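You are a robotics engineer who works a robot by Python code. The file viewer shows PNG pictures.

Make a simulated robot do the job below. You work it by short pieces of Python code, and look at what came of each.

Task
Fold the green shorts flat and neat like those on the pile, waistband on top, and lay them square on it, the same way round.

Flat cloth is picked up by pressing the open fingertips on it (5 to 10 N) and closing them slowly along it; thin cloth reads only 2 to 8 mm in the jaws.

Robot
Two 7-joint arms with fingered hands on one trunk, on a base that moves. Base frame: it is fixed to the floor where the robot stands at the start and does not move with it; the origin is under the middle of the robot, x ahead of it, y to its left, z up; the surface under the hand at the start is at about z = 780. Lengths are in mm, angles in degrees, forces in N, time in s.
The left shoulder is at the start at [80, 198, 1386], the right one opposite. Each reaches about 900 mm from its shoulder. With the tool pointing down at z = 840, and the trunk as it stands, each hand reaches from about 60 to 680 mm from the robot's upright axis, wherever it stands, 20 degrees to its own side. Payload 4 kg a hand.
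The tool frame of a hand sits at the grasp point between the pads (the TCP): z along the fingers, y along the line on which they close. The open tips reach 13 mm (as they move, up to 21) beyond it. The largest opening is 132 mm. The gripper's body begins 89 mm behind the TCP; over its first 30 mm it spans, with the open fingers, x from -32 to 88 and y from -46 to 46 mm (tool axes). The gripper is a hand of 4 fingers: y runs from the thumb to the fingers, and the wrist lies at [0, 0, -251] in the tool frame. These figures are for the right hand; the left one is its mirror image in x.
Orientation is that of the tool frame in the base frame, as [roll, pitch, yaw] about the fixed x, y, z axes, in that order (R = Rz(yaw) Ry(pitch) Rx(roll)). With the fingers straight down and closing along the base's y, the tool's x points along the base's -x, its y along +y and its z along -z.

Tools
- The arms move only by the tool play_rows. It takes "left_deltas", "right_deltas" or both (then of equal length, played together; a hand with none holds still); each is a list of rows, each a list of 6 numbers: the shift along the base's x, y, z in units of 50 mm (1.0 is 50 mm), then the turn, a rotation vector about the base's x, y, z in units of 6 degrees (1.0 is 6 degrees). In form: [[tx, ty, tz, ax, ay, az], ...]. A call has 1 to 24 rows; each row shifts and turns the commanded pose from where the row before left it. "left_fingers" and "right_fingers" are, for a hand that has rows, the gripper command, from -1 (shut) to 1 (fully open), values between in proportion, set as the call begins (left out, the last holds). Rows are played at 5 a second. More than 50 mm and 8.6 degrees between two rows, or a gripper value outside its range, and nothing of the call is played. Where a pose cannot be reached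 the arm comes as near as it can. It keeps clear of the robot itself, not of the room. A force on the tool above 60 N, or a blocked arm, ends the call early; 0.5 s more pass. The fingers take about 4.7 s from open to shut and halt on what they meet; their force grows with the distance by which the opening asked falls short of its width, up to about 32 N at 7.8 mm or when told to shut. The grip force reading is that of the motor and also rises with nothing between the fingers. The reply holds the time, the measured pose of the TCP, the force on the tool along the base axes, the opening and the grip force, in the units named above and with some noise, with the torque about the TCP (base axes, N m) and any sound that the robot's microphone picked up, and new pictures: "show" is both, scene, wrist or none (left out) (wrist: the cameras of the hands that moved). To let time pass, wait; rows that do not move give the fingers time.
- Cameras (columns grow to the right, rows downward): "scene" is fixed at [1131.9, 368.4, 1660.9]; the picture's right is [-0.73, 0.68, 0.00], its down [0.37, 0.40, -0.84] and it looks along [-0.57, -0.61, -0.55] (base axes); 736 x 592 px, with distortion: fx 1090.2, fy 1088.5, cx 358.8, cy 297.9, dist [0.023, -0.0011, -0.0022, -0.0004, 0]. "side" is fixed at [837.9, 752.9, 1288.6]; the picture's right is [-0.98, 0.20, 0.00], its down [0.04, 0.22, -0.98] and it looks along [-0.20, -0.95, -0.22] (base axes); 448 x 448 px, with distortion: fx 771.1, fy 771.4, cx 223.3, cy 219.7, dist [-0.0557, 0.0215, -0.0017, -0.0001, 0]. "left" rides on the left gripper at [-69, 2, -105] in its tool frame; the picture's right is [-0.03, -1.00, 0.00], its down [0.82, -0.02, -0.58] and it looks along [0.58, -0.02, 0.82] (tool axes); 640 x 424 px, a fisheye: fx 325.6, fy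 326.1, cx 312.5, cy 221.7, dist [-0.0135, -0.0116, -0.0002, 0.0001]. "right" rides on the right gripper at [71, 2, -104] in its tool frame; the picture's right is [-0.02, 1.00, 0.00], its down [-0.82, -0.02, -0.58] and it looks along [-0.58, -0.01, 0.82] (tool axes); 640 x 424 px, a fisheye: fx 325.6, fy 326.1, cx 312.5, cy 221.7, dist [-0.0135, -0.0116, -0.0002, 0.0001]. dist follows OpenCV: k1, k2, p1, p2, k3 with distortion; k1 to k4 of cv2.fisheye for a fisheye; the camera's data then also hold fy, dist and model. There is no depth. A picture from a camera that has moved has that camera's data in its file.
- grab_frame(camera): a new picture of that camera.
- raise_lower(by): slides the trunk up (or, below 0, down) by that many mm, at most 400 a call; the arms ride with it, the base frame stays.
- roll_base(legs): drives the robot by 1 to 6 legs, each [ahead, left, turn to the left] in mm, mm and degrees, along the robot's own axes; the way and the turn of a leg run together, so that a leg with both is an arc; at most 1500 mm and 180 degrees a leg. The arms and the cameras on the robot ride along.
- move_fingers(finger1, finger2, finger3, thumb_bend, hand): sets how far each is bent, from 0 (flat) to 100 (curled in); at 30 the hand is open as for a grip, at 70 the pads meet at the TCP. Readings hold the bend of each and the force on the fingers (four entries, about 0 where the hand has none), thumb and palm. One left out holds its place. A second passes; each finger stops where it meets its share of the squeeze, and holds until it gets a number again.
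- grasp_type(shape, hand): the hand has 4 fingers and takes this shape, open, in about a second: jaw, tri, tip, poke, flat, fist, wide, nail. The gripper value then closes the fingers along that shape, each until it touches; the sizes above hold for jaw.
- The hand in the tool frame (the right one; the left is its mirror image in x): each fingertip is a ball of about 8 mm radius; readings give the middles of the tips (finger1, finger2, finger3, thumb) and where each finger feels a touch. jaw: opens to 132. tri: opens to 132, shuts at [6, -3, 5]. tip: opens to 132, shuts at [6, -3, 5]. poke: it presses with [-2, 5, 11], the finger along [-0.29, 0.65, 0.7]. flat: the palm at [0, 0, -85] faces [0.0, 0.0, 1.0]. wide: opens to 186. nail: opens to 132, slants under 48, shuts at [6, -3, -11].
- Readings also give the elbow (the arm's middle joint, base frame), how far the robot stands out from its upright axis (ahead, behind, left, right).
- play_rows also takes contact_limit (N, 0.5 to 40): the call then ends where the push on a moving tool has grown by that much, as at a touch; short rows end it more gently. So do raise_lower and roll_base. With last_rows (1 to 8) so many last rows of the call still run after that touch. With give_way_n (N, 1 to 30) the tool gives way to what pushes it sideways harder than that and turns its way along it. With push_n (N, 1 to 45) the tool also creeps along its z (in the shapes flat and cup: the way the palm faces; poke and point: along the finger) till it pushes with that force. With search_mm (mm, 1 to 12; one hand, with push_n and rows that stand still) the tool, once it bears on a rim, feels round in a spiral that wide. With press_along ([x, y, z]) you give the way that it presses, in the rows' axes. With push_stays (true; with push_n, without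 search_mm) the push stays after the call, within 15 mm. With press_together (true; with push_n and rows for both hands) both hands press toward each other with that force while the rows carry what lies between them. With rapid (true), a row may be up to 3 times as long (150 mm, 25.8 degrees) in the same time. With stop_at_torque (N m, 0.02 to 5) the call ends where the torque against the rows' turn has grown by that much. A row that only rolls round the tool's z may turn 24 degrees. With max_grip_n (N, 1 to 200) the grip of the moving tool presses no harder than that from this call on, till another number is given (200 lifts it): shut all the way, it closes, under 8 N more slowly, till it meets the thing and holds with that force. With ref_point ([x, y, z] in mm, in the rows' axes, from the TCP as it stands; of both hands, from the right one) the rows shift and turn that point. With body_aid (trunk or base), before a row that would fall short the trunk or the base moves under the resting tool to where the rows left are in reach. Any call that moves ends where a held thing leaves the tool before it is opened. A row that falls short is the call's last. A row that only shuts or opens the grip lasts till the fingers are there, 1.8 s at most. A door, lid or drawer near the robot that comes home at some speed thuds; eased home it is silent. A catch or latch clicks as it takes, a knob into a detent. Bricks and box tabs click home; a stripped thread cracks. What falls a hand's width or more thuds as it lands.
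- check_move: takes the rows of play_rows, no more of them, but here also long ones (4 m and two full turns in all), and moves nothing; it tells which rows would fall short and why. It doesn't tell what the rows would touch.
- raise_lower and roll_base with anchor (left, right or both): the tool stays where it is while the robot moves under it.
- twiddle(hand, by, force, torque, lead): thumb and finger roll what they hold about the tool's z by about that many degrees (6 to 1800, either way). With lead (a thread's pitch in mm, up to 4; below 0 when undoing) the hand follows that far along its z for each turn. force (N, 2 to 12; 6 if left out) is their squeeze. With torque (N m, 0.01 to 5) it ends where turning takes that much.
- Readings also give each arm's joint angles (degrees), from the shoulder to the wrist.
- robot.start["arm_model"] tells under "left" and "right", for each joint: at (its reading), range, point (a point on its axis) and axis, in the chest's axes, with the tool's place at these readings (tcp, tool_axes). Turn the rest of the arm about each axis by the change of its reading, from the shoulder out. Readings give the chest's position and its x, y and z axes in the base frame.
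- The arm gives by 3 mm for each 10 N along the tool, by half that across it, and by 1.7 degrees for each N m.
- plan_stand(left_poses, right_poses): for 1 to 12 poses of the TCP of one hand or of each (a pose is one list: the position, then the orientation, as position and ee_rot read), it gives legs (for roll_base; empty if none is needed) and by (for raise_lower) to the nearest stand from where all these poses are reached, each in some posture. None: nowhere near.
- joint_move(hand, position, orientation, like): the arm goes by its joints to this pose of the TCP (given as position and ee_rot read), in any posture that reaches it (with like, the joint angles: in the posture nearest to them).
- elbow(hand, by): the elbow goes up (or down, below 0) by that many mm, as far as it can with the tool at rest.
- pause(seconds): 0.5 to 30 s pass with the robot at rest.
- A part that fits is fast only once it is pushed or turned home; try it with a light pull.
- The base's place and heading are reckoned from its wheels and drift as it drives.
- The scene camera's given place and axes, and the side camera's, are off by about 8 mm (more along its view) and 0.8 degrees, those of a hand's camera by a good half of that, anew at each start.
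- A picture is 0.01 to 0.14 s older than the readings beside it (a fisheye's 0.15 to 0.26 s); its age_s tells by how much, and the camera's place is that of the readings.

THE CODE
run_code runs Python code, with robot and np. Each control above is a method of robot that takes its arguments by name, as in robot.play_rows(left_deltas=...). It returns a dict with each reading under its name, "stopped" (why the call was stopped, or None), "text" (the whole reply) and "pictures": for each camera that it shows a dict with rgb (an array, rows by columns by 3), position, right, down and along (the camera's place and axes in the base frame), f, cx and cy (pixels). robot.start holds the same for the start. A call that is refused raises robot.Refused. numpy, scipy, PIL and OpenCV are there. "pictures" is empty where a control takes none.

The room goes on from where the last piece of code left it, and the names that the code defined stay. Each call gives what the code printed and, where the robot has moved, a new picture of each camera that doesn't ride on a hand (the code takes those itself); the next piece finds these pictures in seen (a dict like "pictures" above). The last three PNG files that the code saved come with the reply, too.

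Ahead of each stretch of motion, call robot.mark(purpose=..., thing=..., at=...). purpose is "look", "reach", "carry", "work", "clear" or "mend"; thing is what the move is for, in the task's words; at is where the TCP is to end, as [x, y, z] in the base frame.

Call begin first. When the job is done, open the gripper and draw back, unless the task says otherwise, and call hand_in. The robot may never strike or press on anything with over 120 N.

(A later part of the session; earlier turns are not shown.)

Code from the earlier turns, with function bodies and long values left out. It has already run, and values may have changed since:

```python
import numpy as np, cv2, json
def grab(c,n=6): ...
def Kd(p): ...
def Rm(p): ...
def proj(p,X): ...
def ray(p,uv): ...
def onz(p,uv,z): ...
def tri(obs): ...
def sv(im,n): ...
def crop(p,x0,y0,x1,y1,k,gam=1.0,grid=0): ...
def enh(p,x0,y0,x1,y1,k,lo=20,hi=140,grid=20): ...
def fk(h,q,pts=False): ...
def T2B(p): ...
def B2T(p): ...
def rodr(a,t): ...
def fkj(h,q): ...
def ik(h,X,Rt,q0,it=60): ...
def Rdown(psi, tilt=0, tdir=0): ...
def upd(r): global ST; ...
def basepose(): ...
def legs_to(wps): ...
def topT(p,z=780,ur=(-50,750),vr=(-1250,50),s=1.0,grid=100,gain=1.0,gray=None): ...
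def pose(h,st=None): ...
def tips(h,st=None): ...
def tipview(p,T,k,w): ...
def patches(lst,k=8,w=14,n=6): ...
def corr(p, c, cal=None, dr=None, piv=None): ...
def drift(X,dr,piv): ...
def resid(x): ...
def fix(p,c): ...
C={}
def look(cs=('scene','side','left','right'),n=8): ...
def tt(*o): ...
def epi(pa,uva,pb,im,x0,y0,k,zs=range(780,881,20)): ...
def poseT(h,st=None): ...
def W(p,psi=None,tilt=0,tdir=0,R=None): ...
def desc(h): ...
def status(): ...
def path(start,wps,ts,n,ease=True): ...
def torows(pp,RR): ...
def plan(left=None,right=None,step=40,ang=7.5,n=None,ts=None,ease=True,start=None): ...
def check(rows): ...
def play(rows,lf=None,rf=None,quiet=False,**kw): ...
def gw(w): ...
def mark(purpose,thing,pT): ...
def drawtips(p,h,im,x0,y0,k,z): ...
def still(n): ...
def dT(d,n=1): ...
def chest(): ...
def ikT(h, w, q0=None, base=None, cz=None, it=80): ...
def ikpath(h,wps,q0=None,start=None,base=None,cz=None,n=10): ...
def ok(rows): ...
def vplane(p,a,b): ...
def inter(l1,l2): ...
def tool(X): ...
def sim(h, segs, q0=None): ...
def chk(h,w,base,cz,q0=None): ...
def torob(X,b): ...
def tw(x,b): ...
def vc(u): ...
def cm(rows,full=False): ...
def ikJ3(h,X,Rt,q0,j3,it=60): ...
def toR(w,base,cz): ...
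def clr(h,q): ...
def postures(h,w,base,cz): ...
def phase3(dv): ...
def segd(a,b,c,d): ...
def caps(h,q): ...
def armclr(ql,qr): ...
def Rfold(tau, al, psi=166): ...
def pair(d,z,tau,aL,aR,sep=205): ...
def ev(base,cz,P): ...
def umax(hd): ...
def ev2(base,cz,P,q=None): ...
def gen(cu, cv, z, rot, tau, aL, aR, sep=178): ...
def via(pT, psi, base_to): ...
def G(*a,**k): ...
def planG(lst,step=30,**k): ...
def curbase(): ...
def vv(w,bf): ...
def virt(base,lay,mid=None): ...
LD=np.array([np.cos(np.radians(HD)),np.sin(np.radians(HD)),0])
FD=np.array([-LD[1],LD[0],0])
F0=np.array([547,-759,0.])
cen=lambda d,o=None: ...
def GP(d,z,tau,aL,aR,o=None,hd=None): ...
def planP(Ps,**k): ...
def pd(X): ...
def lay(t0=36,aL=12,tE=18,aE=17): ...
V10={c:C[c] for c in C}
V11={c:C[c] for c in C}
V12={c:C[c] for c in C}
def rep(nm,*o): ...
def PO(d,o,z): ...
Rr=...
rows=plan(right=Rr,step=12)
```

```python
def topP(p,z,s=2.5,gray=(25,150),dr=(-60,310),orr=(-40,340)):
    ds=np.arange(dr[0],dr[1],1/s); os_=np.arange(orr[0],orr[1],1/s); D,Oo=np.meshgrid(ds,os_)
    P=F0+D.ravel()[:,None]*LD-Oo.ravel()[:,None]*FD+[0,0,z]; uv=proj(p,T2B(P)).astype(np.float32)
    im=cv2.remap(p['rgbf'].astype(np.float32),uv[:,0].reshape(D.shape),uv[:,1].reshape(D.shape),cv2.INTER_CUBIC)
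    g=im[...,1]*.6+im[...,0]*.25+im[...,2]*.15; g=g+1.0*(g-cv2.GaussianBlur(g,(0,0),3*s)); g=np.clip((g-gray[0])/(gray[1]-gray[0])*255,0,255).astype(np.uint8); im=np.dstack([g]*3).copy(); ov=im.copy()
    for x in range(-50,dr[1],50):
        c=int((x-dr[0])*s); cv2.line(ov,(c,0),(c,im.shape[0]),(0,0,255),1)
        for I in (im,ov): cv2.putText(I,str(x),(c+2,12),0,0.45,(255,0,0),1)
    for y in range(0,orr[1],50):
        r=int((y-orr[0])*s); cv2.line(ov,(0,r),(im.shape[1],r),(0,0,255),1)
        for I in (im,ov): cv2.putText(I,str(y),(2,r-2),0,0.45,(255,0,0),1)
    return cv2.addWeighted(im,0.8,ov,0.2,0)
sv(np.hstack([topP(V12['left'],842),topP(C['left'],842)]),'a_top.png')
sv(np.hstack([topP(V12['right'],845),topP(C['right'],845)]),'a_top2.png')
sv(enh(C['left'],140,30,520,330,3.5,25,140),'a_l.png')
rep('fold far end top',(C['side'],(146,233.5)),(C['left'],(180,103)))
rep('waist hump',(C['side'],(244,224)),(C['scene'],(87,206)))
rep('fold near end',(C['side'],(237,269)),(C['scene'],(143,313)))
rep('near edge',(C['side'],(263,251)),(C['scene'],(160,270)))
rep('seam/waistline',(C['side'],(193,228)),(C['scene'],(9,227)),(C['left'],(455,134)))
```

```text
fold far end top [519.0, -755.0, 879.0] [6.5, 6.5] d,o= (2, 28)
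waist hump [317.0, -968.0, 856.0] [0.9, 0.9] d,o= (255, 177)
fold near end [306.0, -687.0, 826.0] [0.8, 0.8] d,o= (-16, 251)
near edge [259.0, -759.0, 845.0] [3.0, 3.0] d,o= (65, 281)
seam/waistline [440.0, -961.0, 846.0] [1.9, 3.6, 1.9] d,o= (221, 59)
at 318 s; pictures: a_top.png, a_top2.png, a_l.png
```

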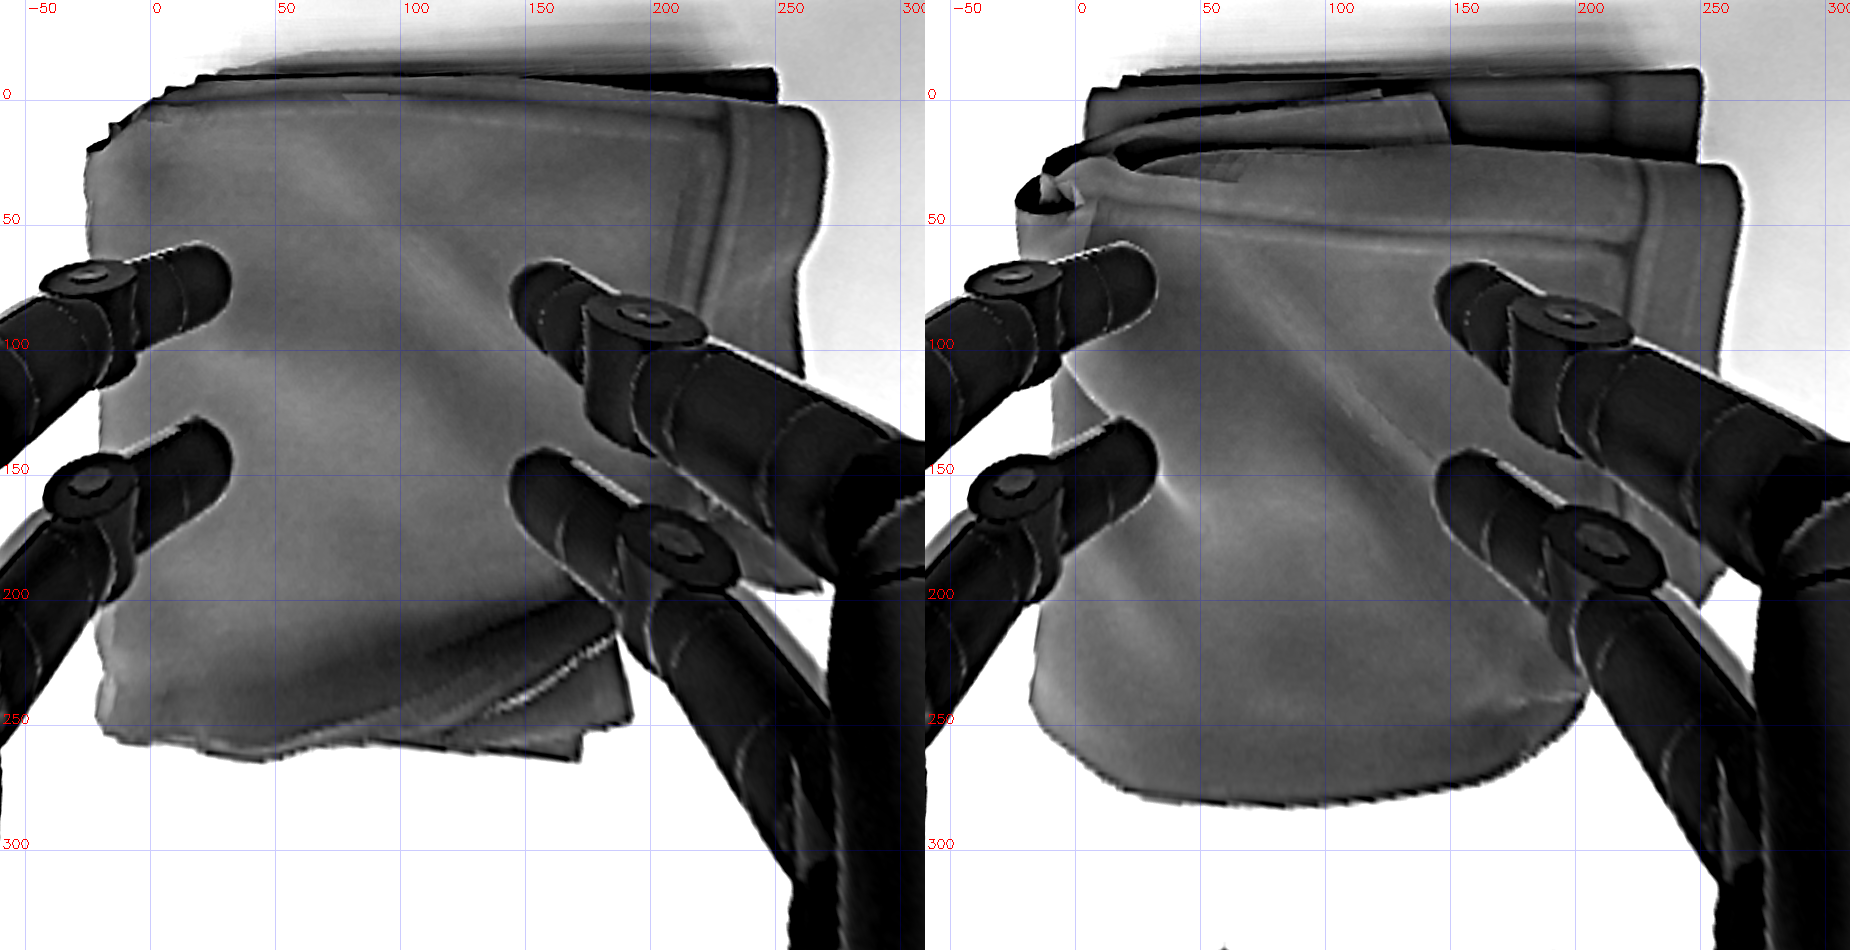

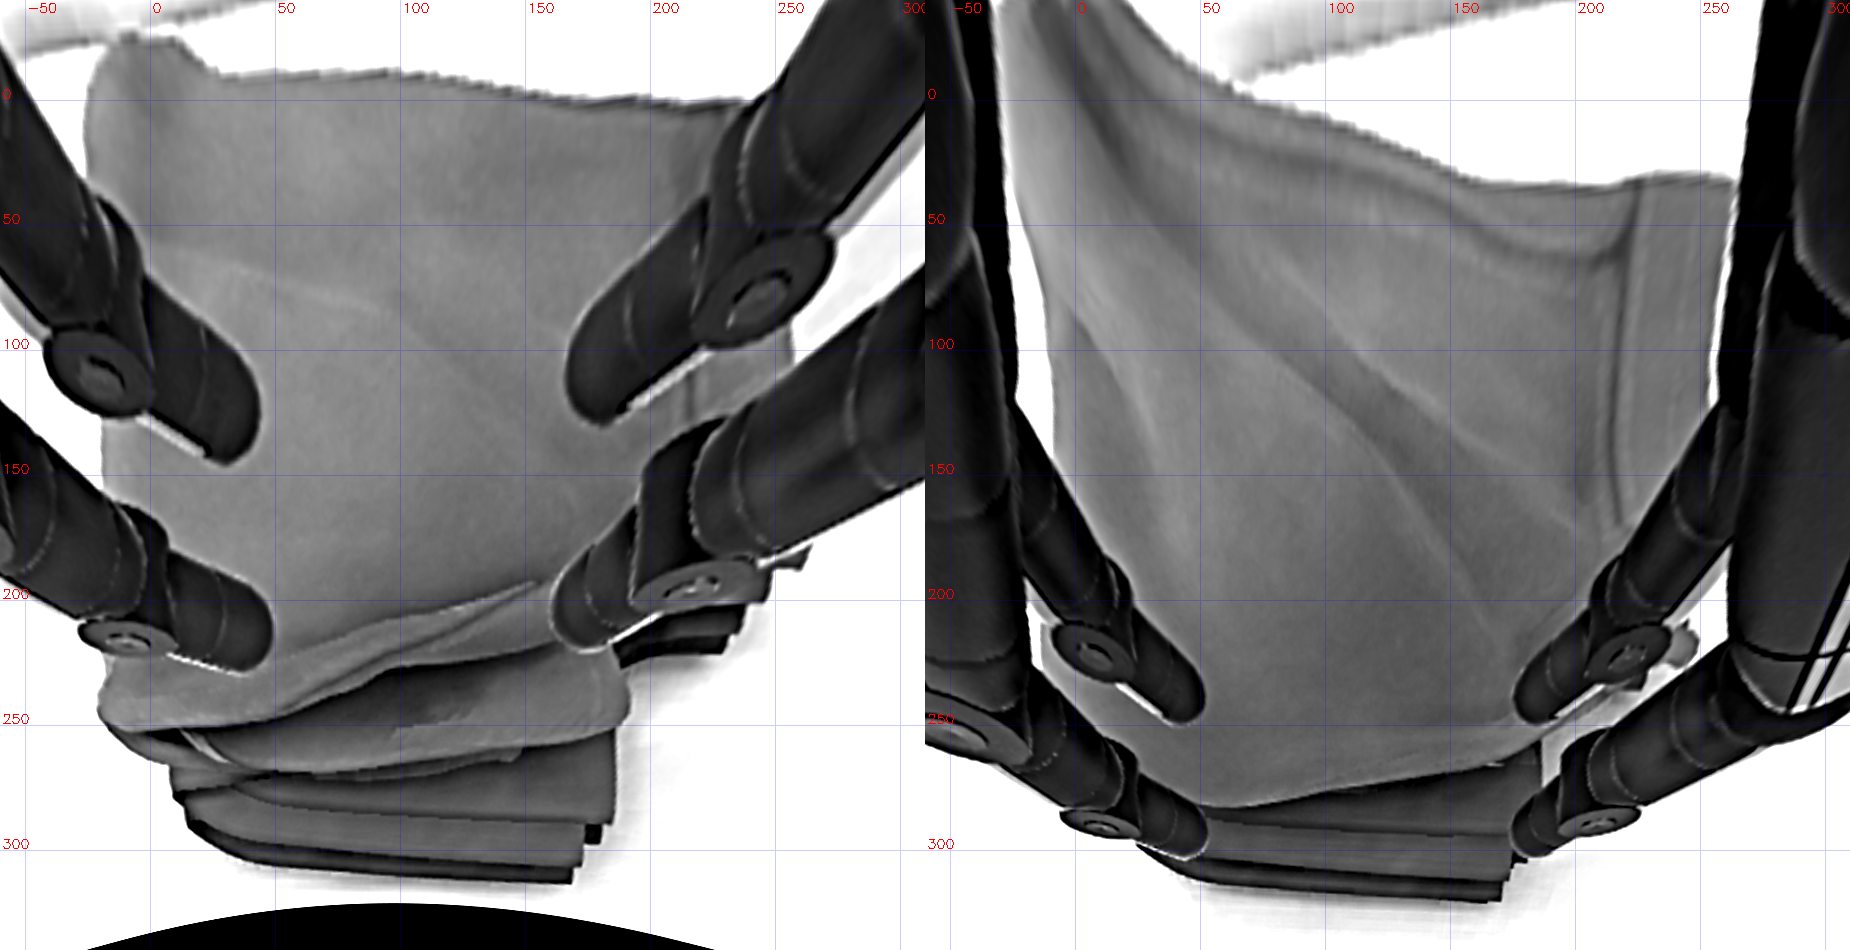

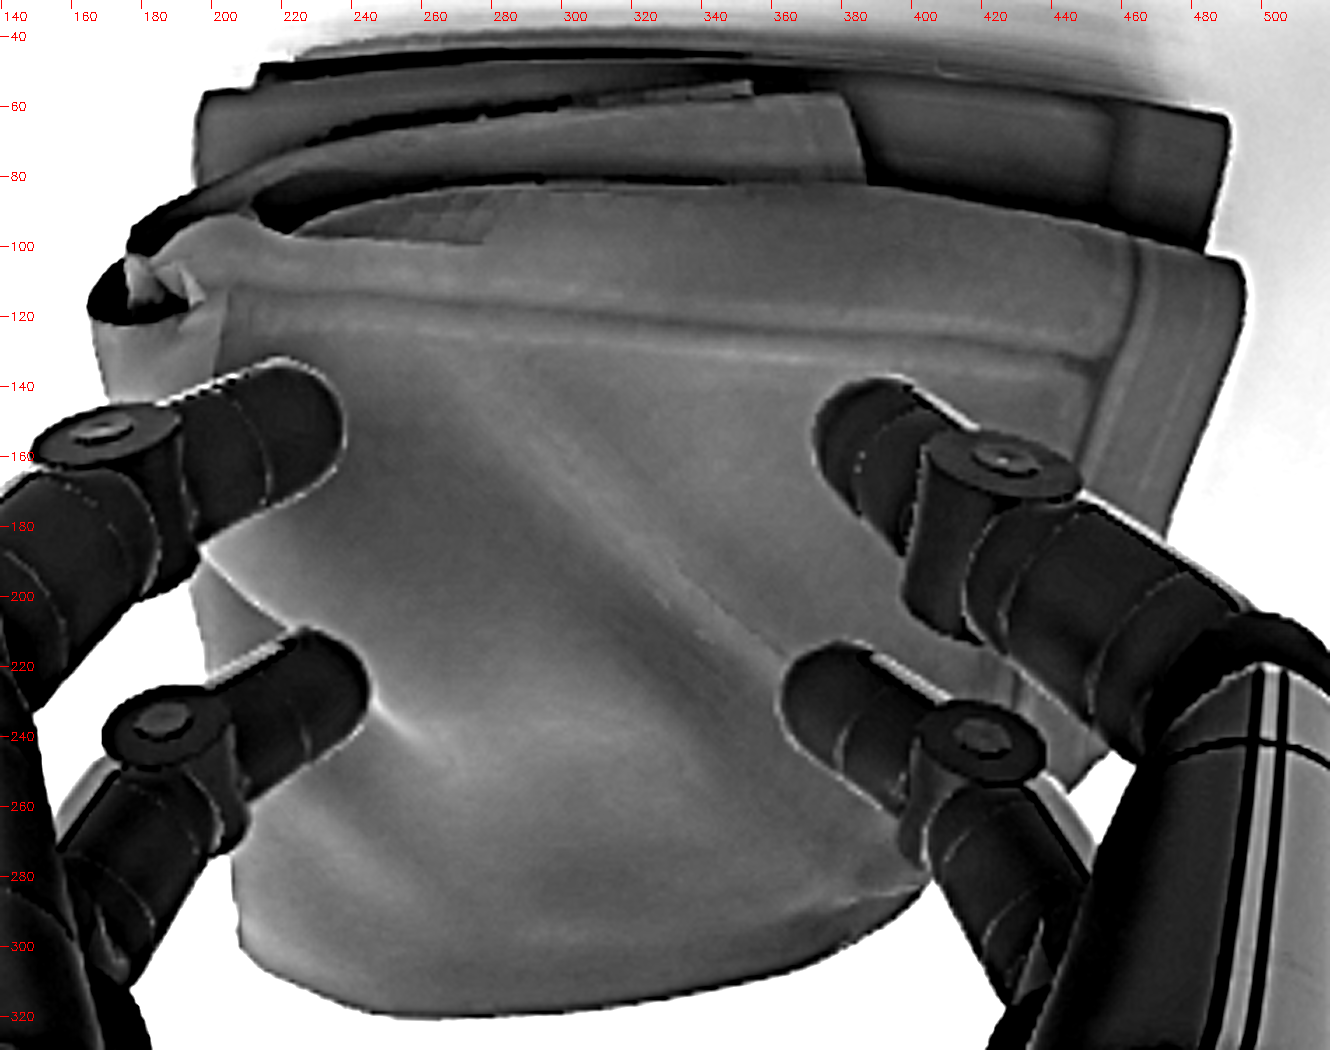

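```python
RL=Rfold(-2,0,167)
L=[(PO(110,78,915),Rfold(2,0,167)),(PO(119,90,868),RL),(PO(119,90,851),RL)]
r1=plan(left=L,step=12,n=14); 
L2=L+[(PO(119,58,851),RL)]
print(cm(plan(left=L2,step=12)))
ok(r1)
mark('mend','green shorts',PO(119,58,851))
play(r1,lf=gw(128))
look(['left','right'],3); A={c:C[c] for c in C}
r2=plan(left=[(PO(119,58,851),RL)],n=8); ok(r2)
play(r2)
look(n=5)
sv(np.hstack([topP(A['left'],845),topP(C['left'],845)]),'a_top.png')
sv(np.hstack([topP(A['right'],845),topP(C['right'],845)]),'a_top2.png')
sv(np.hstack([enh(C['side'],115,190,310,295,6,20,150),cv2.resize(enh(C['scene'],0,190,200,345,4,20,140),(813,630))]),'a_s.png')
```

```text
every row is in reach
14 rows; every row is in reach
left joints allow a turn about the tool's z of: [90.0, -250.0]
t 321.5 stopped None base [ -59. -534.] -35.1 chest z 1401.1
left T[432.5, -854.3, 851.1] x=[-0.98, 0.22, -0.0] z=[0.01, 0.03, -1.0] w=127.8 gf=0.0 F=[2.0, -0.1, 1.1] ff=[0.0, 0.0, 0.1, 0.0, 0.1, 0.0] q=[-20, 37, 4, 45, 146, 105, -80]
right T[232.5, -802.0, 900.5] x=[-0.97, 0.23, -0.07] z=[0.07, -0.02, -1.0] w=84.5 gf=0.0 F=[0.5, -0.6, -0.6] ff=[0.0, 0.0, 0.0, 0.0, 0.1, 0.1] q=[-25, -22, 38, 91, 132, 130, 46]
8 rows; every row is in reach
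left joints allow a turn about the tool's z of: [90.0, -250.0]
t 323.6 stopped None base [ -59. -534.] -35.1 chest z 1401.0
left T[463.4, -862.5, 850.7] x=[-0.98, 0.22, 0.0] z=[0.01, 0.03, -1.0] w=127.8 gf=0.0 F=[-0.2, 0.0, 1.0] ff=[0.0, 0.1, 0.0, 0.0, 0.0, 0.0] q=[-18, 49, -3, 32, 150, 95, -78]
right T[232.6, -802.1, 900.5] x=[-0.97, 0.23, -0.07] z=[0.06, -0.02, -1.0] w=84.5 gf=0.1 F=[0.5, -0.7, -0.6] ff=[0.0, 0.0, 0.1, 0.0, 0.0, 0.0] q=[-25, -22, 38, 91, 132, 130, 46]
at 324 s; pictures: scene, side, a_top.png, a_top2.png, a_s.png
```

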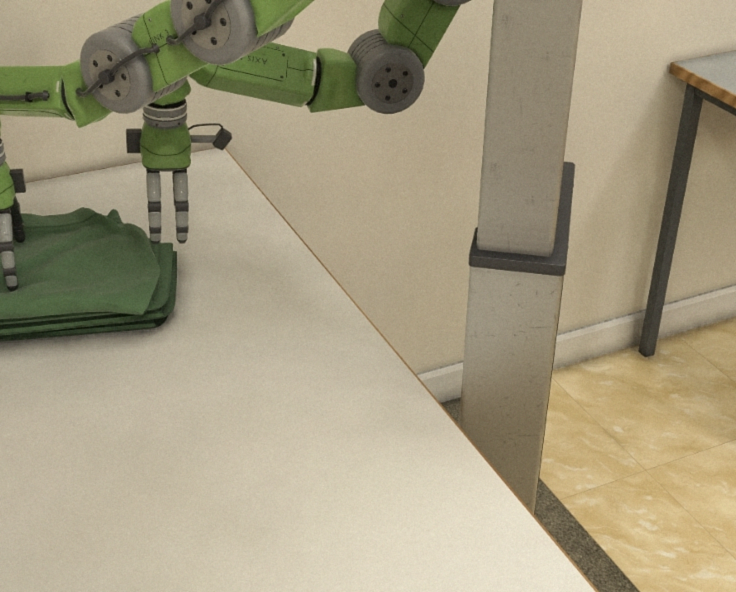

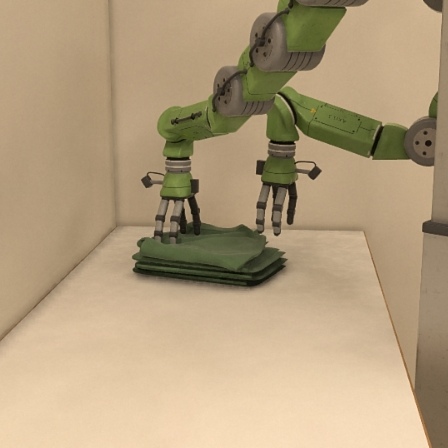

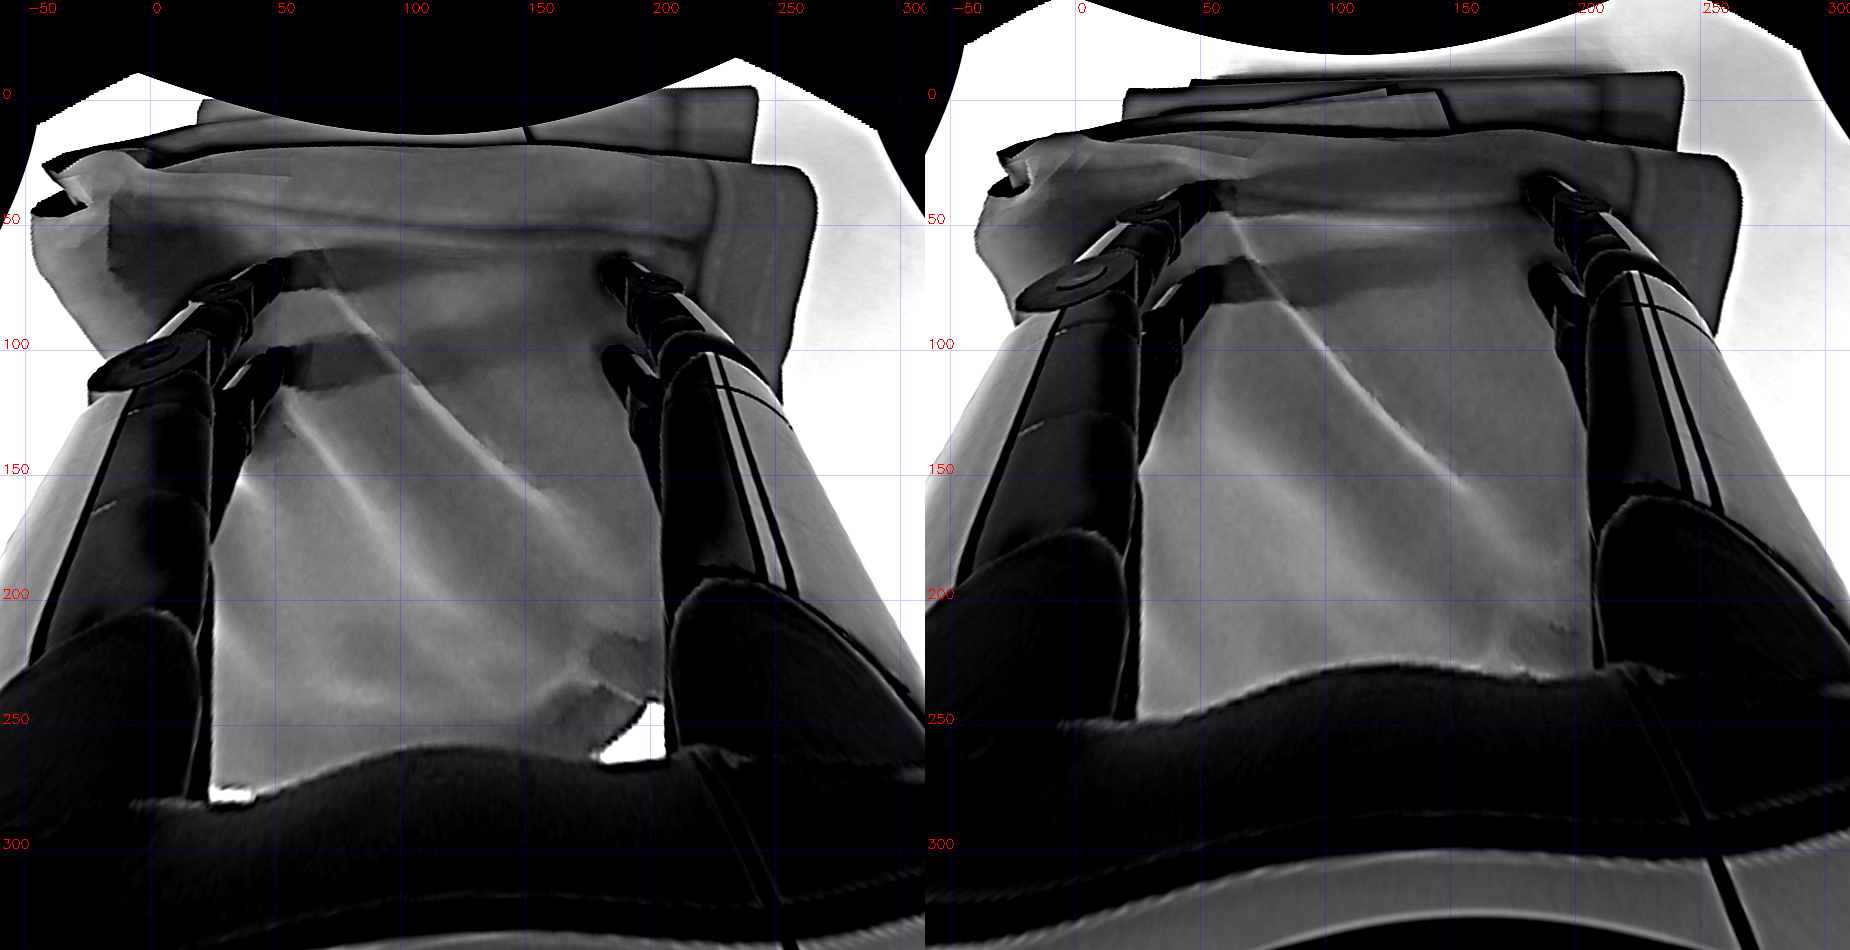

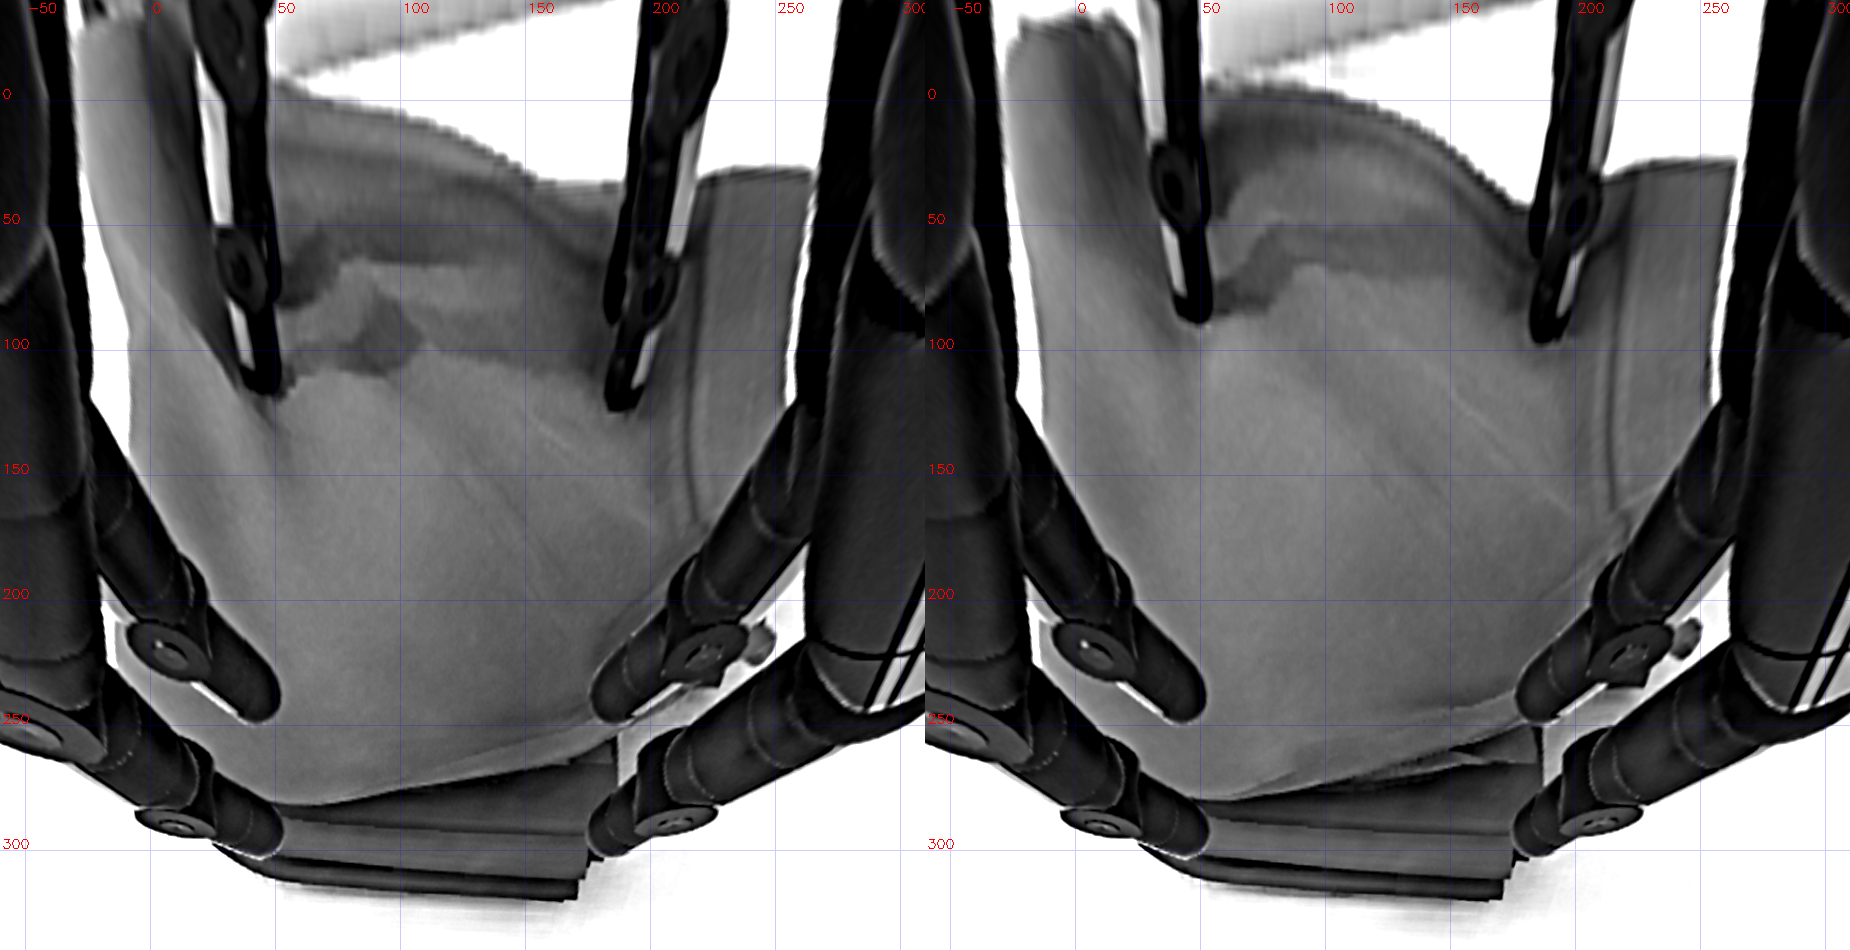

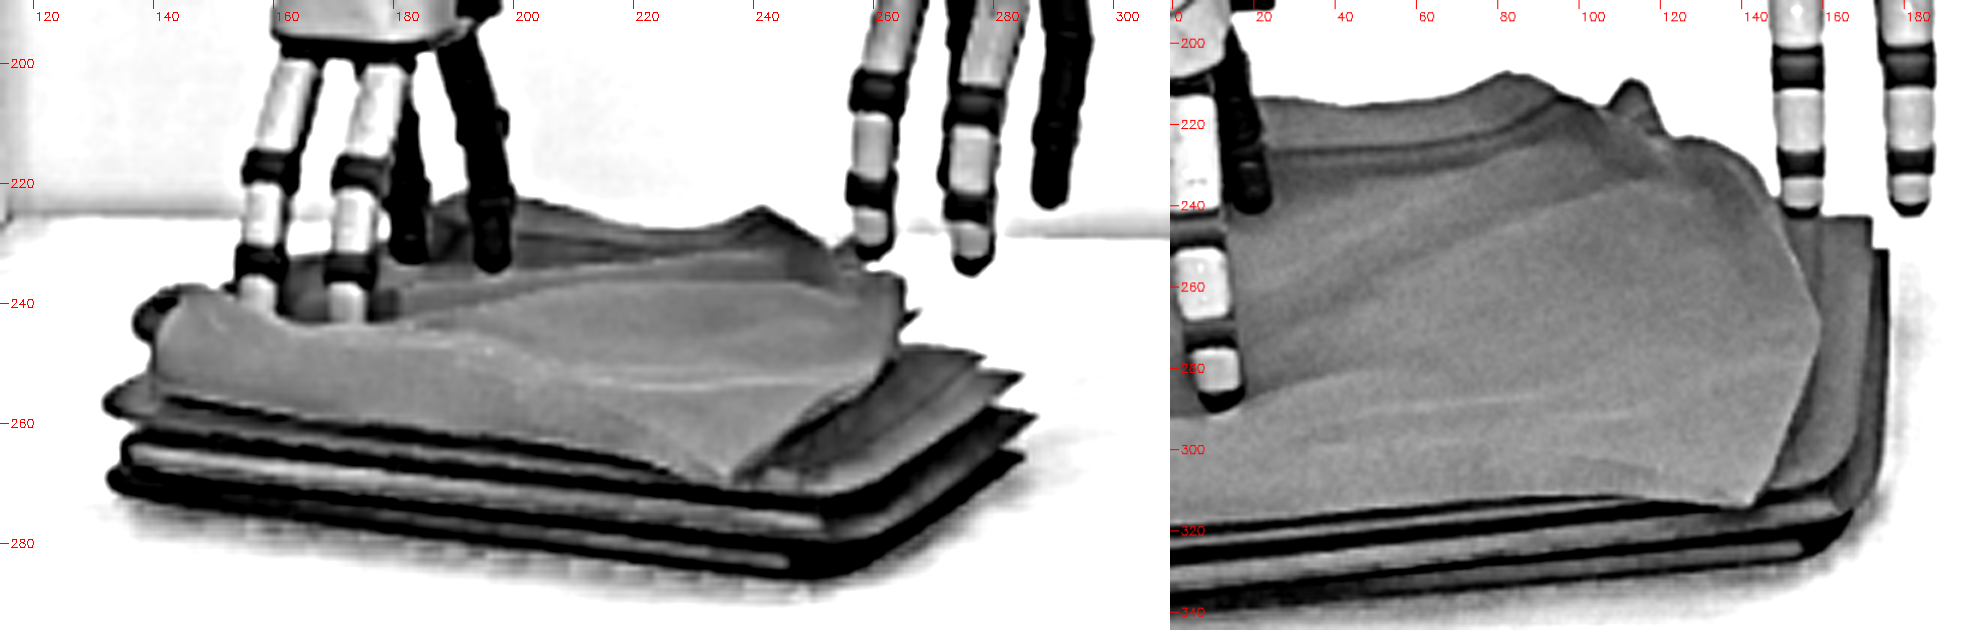

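```python
r2=plan(left=[(PO(119,58,846),RL),(PO(119,40,846),RL)],n=8); ok(r2)
mark('mend','green shorts',PO(119,40,846))
play(r2)
play({'left':still(2)},quiet=True) if 0 else None
A={c:C[c] for c in C}
look(n=5)
sv(np.hstack([topP(A['left'],845),topP(C['left'],845)]),'a_top.png')
sv(np.hstack([topP(A['right'],845),topP(C['right'],845)]),'a_top2.png')
sv(np.hstack([enh(C['side'],115,190,310,295,6,20,150),cv2.resize(enh(C['scene'],0,190,200,345,4,20,140),(813,630))]),'a_s.png')
```

```text
8 rows; left hand would fall short: row 7 (row 7: the arm is stretched; short by 4.0 mm and 0.0 degrees; the last pose is in reach with the trunk moved by -150.0 mm; with body_aid the robot looks for a place from which the rows are in reach)
Traceback (most recent call last):
  File "code147", line 1, in <module>
    r2=plan(left=[(PO(119,58,846),RL),(PO(119,40,846),RL)],n=8); ok(r2)
                                                                 ~~^^^^
  File "code36", line 14, in ok
    assert 'every row is in reach' in t, 'not in reach'
           ^^^^^^^^^^^^^^^^^^^^^^^^^^^^
AssertionError: not in reach
at 324 s; pictures: scene, side
```

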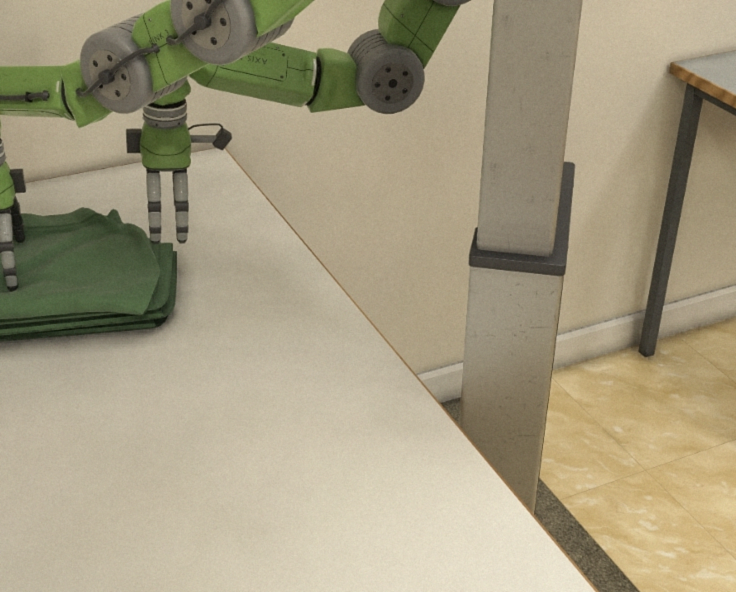

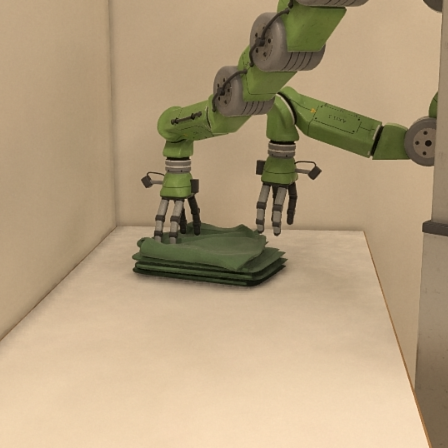

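```python
r2=plan(left=[(PO(119,58,847),Rfold(-1.5,2,167)),(PO(119,40,847),Rfold(-1.5,4,167))],n=8); ok(r2)
mark('mend','green shorts',PO(119,40,847))
A={c:C[c] for c in C}
play(r2)
look(n=5)
sv(np.hstack([topP(A['left'],845),topP(C['left'],845)]),'a_top.png')
sv(np.hstack([topP(A['right'],845),topP(C['right'],845)]),'a_top2.png')
sv(np.hstack([enh(C['side'],115,190,310,295,6,20,150),cv2.resize(enh(C['scene'],0,190,200,345,4,20,140),(813,630))]),'a_s.png')
```

```text
8 rows; every row is in reach
left joints allow a turn about the tool's z of: [100.0, -240.0]
t 325.7 stopped None base [ -59. -534.] -35.1 chest z 1401.0
left T[480.7, -865.7, 848.0] x=[-0.97, 0.23, -0.06] z=[0.07, 0.02, -1.0] w=128.2 gf=0.0 F=[-0.5, 1.3, 4.3] ff=[0.0, 0.0, 0.0, 0.0, 0.0, 0.0] q=[-18, 50, -4, 31, 150, 90, -76]
right T[232.4, -802.0, 900.5] x=[-0.97, 0.23, -0.07] z=[0.07, -0.02, -1.0] w=84.5 gf=0.0 F=[0.5, -0.7, -0.6] ff=[0.0, 0.0, 0.0, 0.1, 0.1, 0.1] q=[-25, -22, 38, 91, 132, 130, 46]
at 326 s; pictures: scene, side, a_top.png, a_top2.png, a_s.png
```

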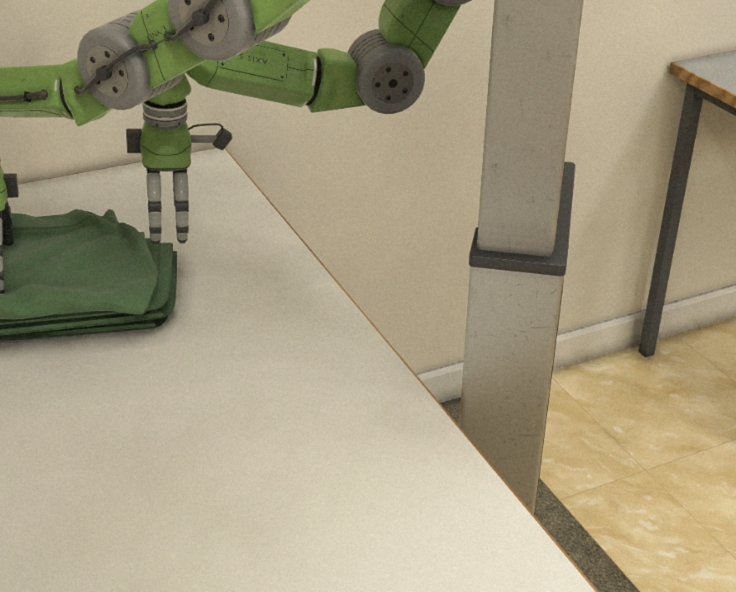

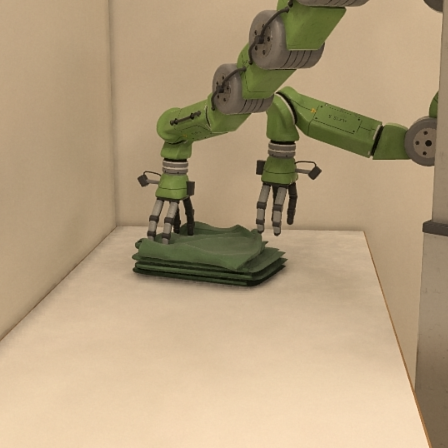

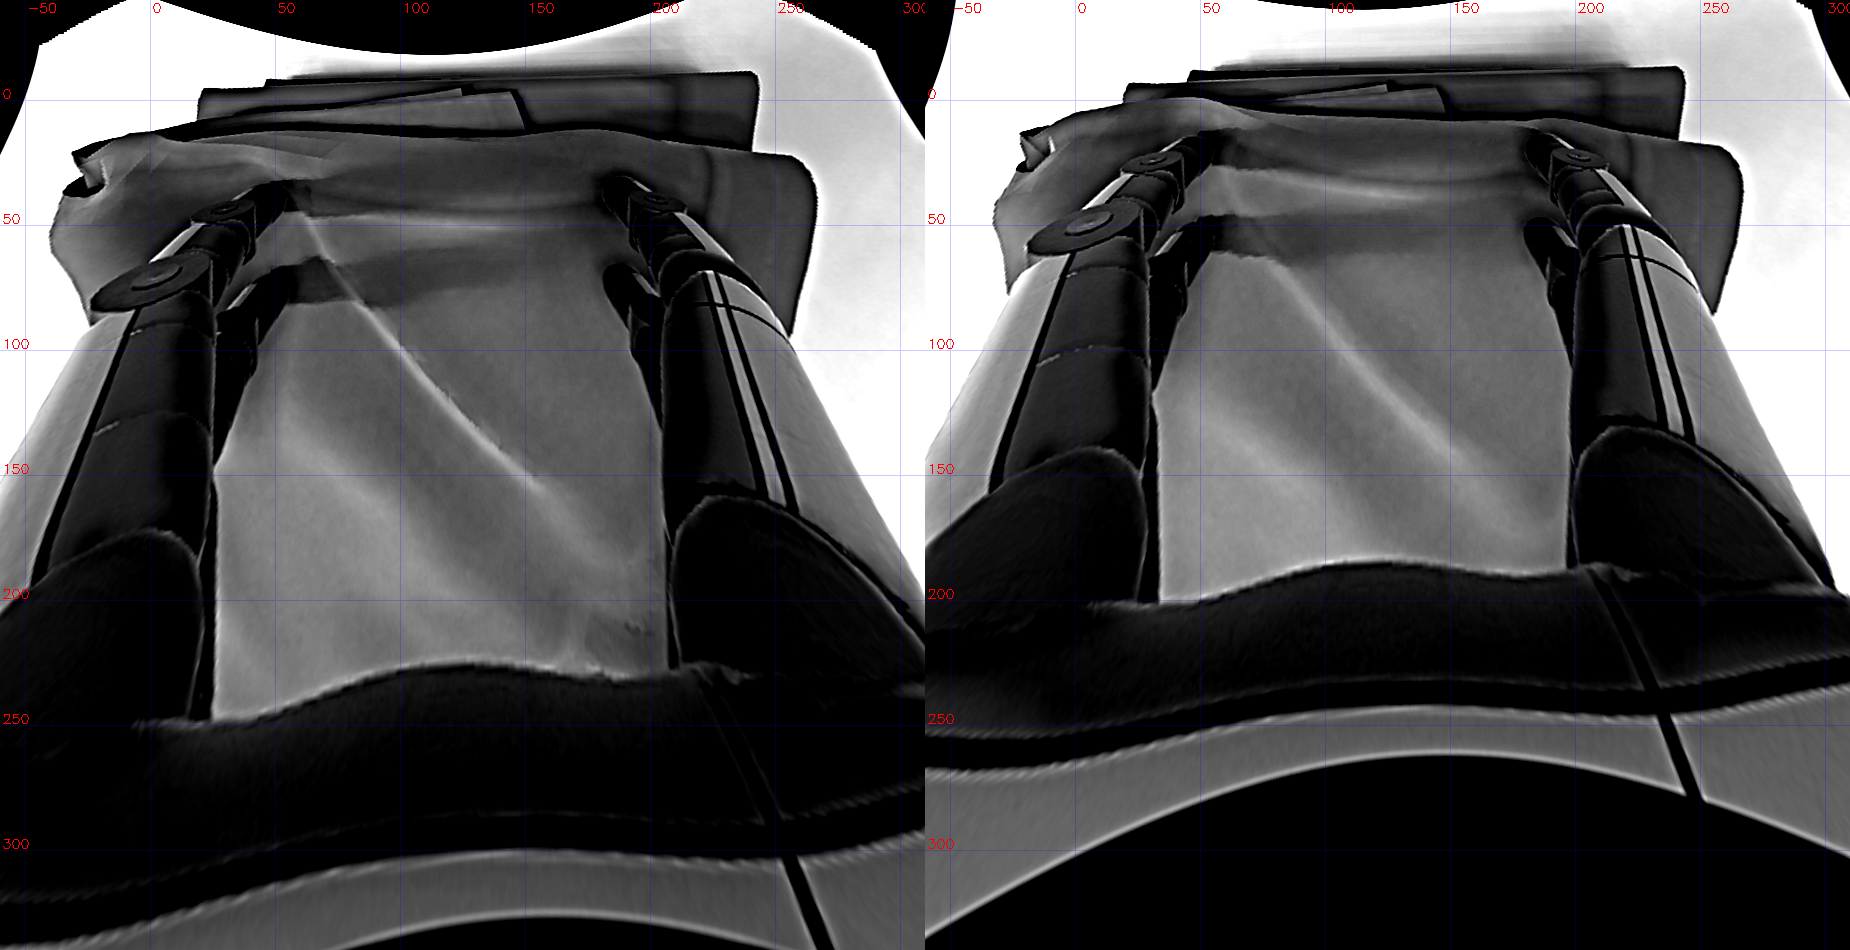

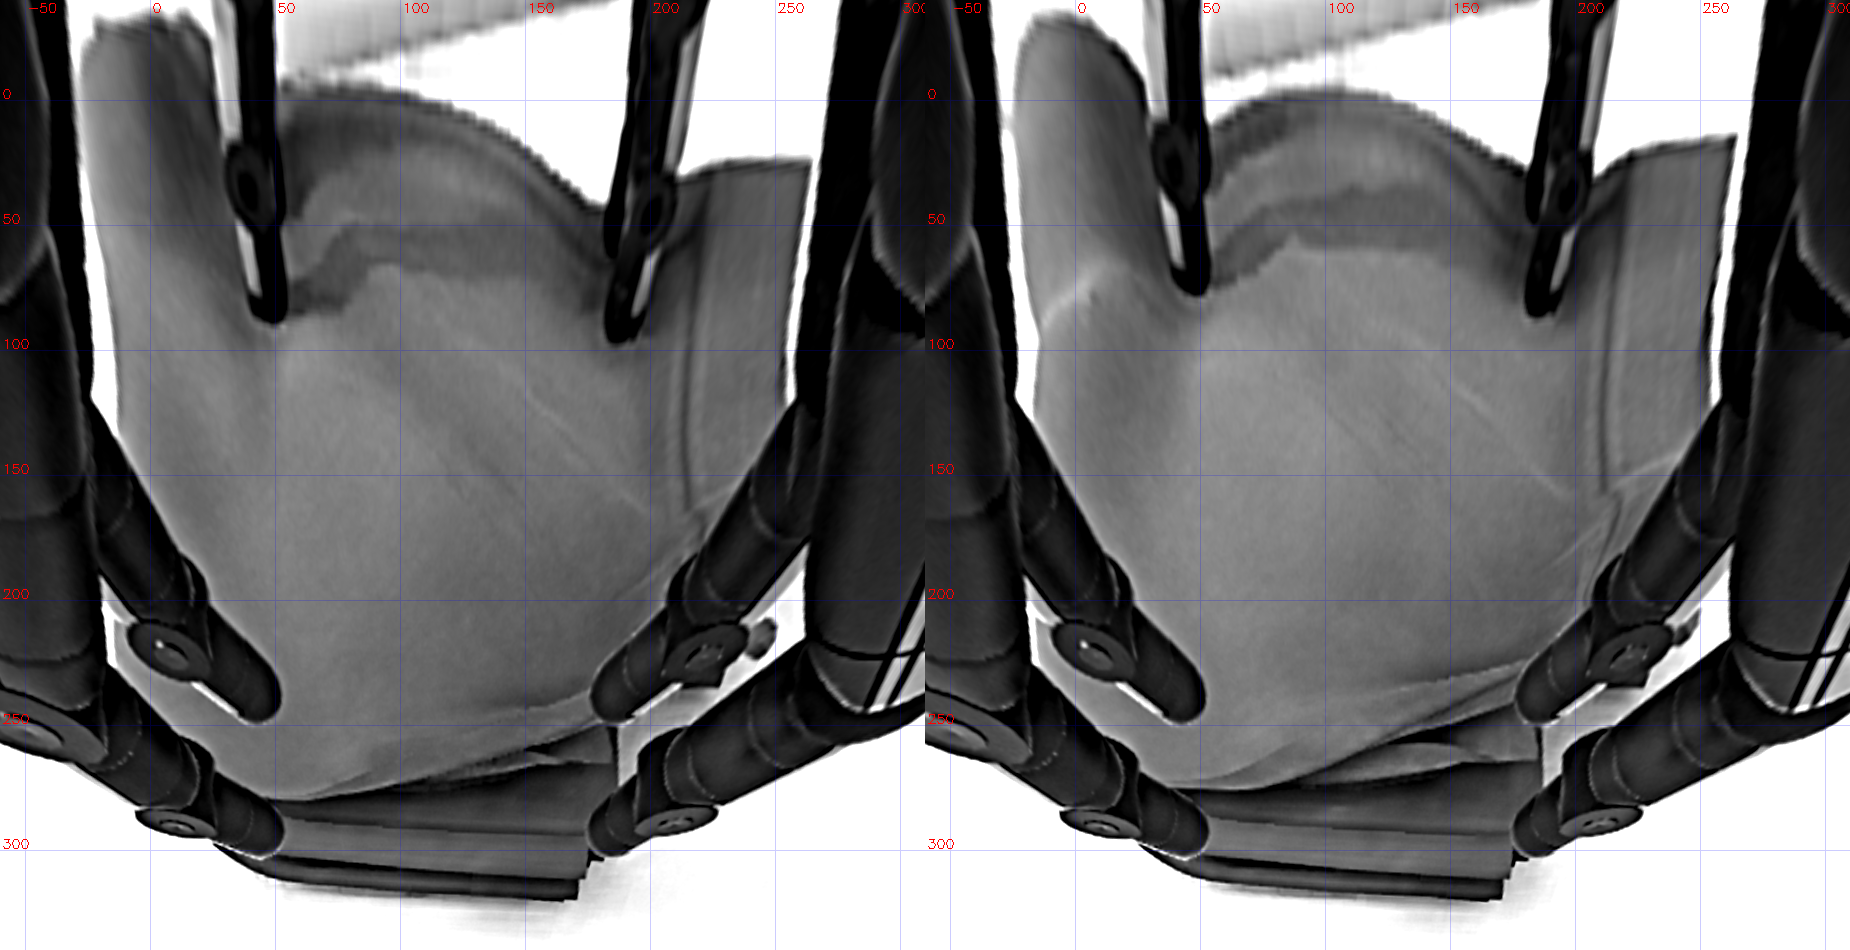

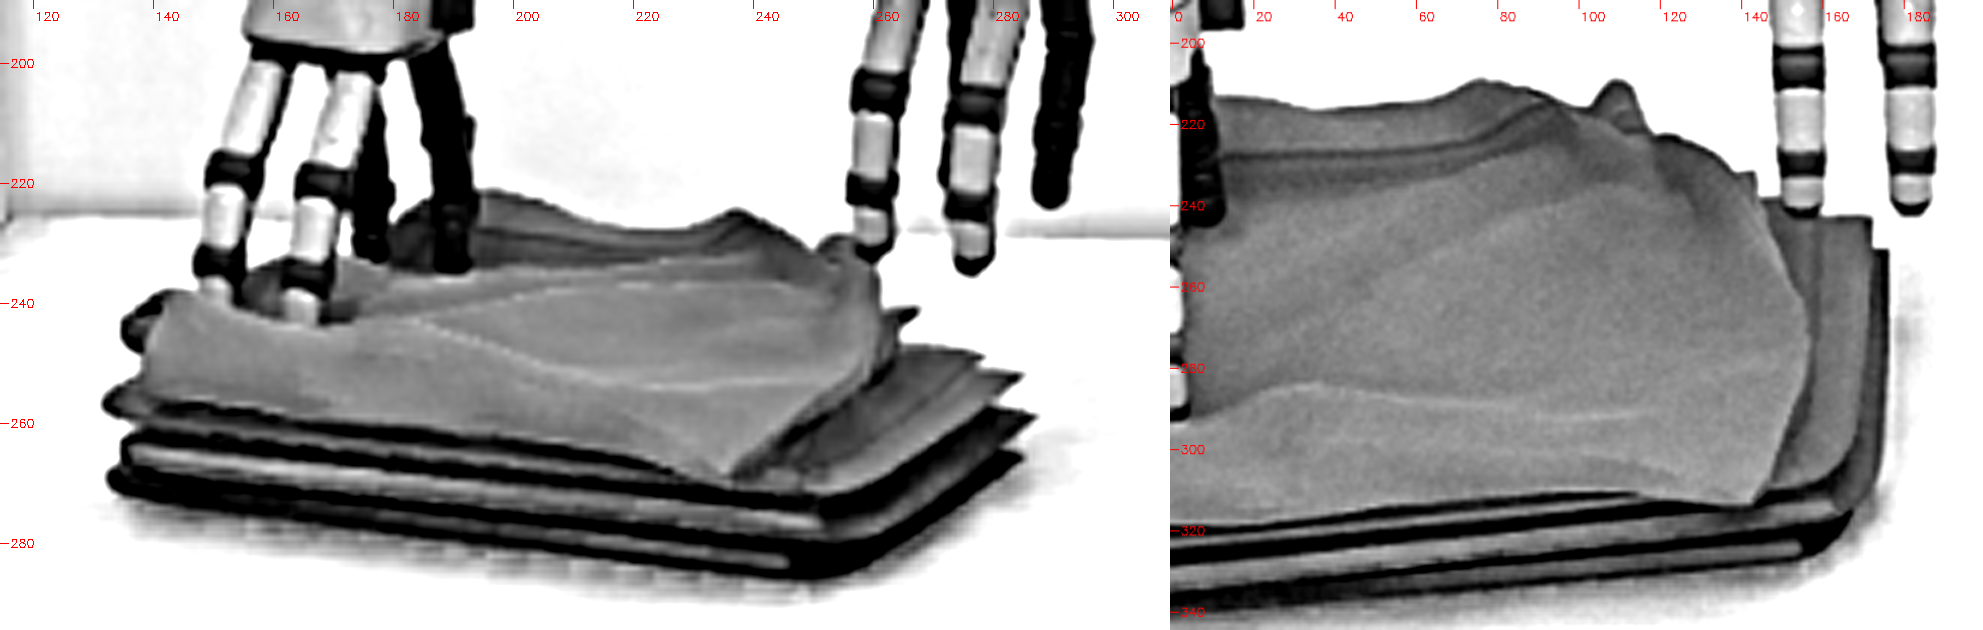

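```python
L=[(PO(118,39,885),Rfold(0,4,167)),(PO(90,50,985),Rfold(8,4,167))]
Rr=[(PO(110,298,925),Rfold(0,4,167)),(PO(100,310,985),Rfold(4,10,167))]
rows=plan(left=L,right=Rr,step=22); ok(rows)
mark('clear','green shorts',PO(95,180,985))
play(rows,rf=1)
look(n=8); V14={c:C[c] for c in C}
sv(np.hstack([topP(C['left'],842),topP(C['right'],842)]),'a_top.png')
sv(np.vstack([crop(C['left'],0,0,640,424,1.5,0.7),crop(C['right'],0,0,640,424,1.5,0.7)]),'a_w.png')
sv(np.vstack([np.hstack([enh(V['side'],115,190,310,295,6,20,150),cv2.resize(enh(V['scene'],0,190,200,345,4,20,140),(813,630))]) for V in (V12,V14)]),'a_s.png')
```

```text
8 rows; every row is in reach
left joints allow a turn about the tool's z of: [70.0, -270.0]
right joints allow a turn about the tool's z of: [150.0, -230.0]
t 328.5 stopped None base [ -59. -534.] -35.1 chest z 1399.5
left T[478.4, -835.1, 983.9] x=[-0.97, 0.21, -0.07] z=[0.04, -0.16, -0.99] w=128.3 gf=0.1 F=[2.4, -0.7, 0.6] ff=[0.1, 0.0, 0.0, 0.0, 0.0, 0.0] q=[-13, 24, 21, 67, 138, 130, -100]
right T[222.6, -785.9, 984.5] x=[-0.96, 0.2, -0.17] z=[0.15, -0.1, -0.98] w=131.4 gf=0.1 F=[0.5, 0.5, -1.0] ff=[0.0, 0.1, 0.1, 0.0, 0.0, 0.0] q=[-32, -32, 53, 99, 118, 142, 41]
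at 329 s; pictures: scene, side, a_top.png, a_w.png, a_s.png
```

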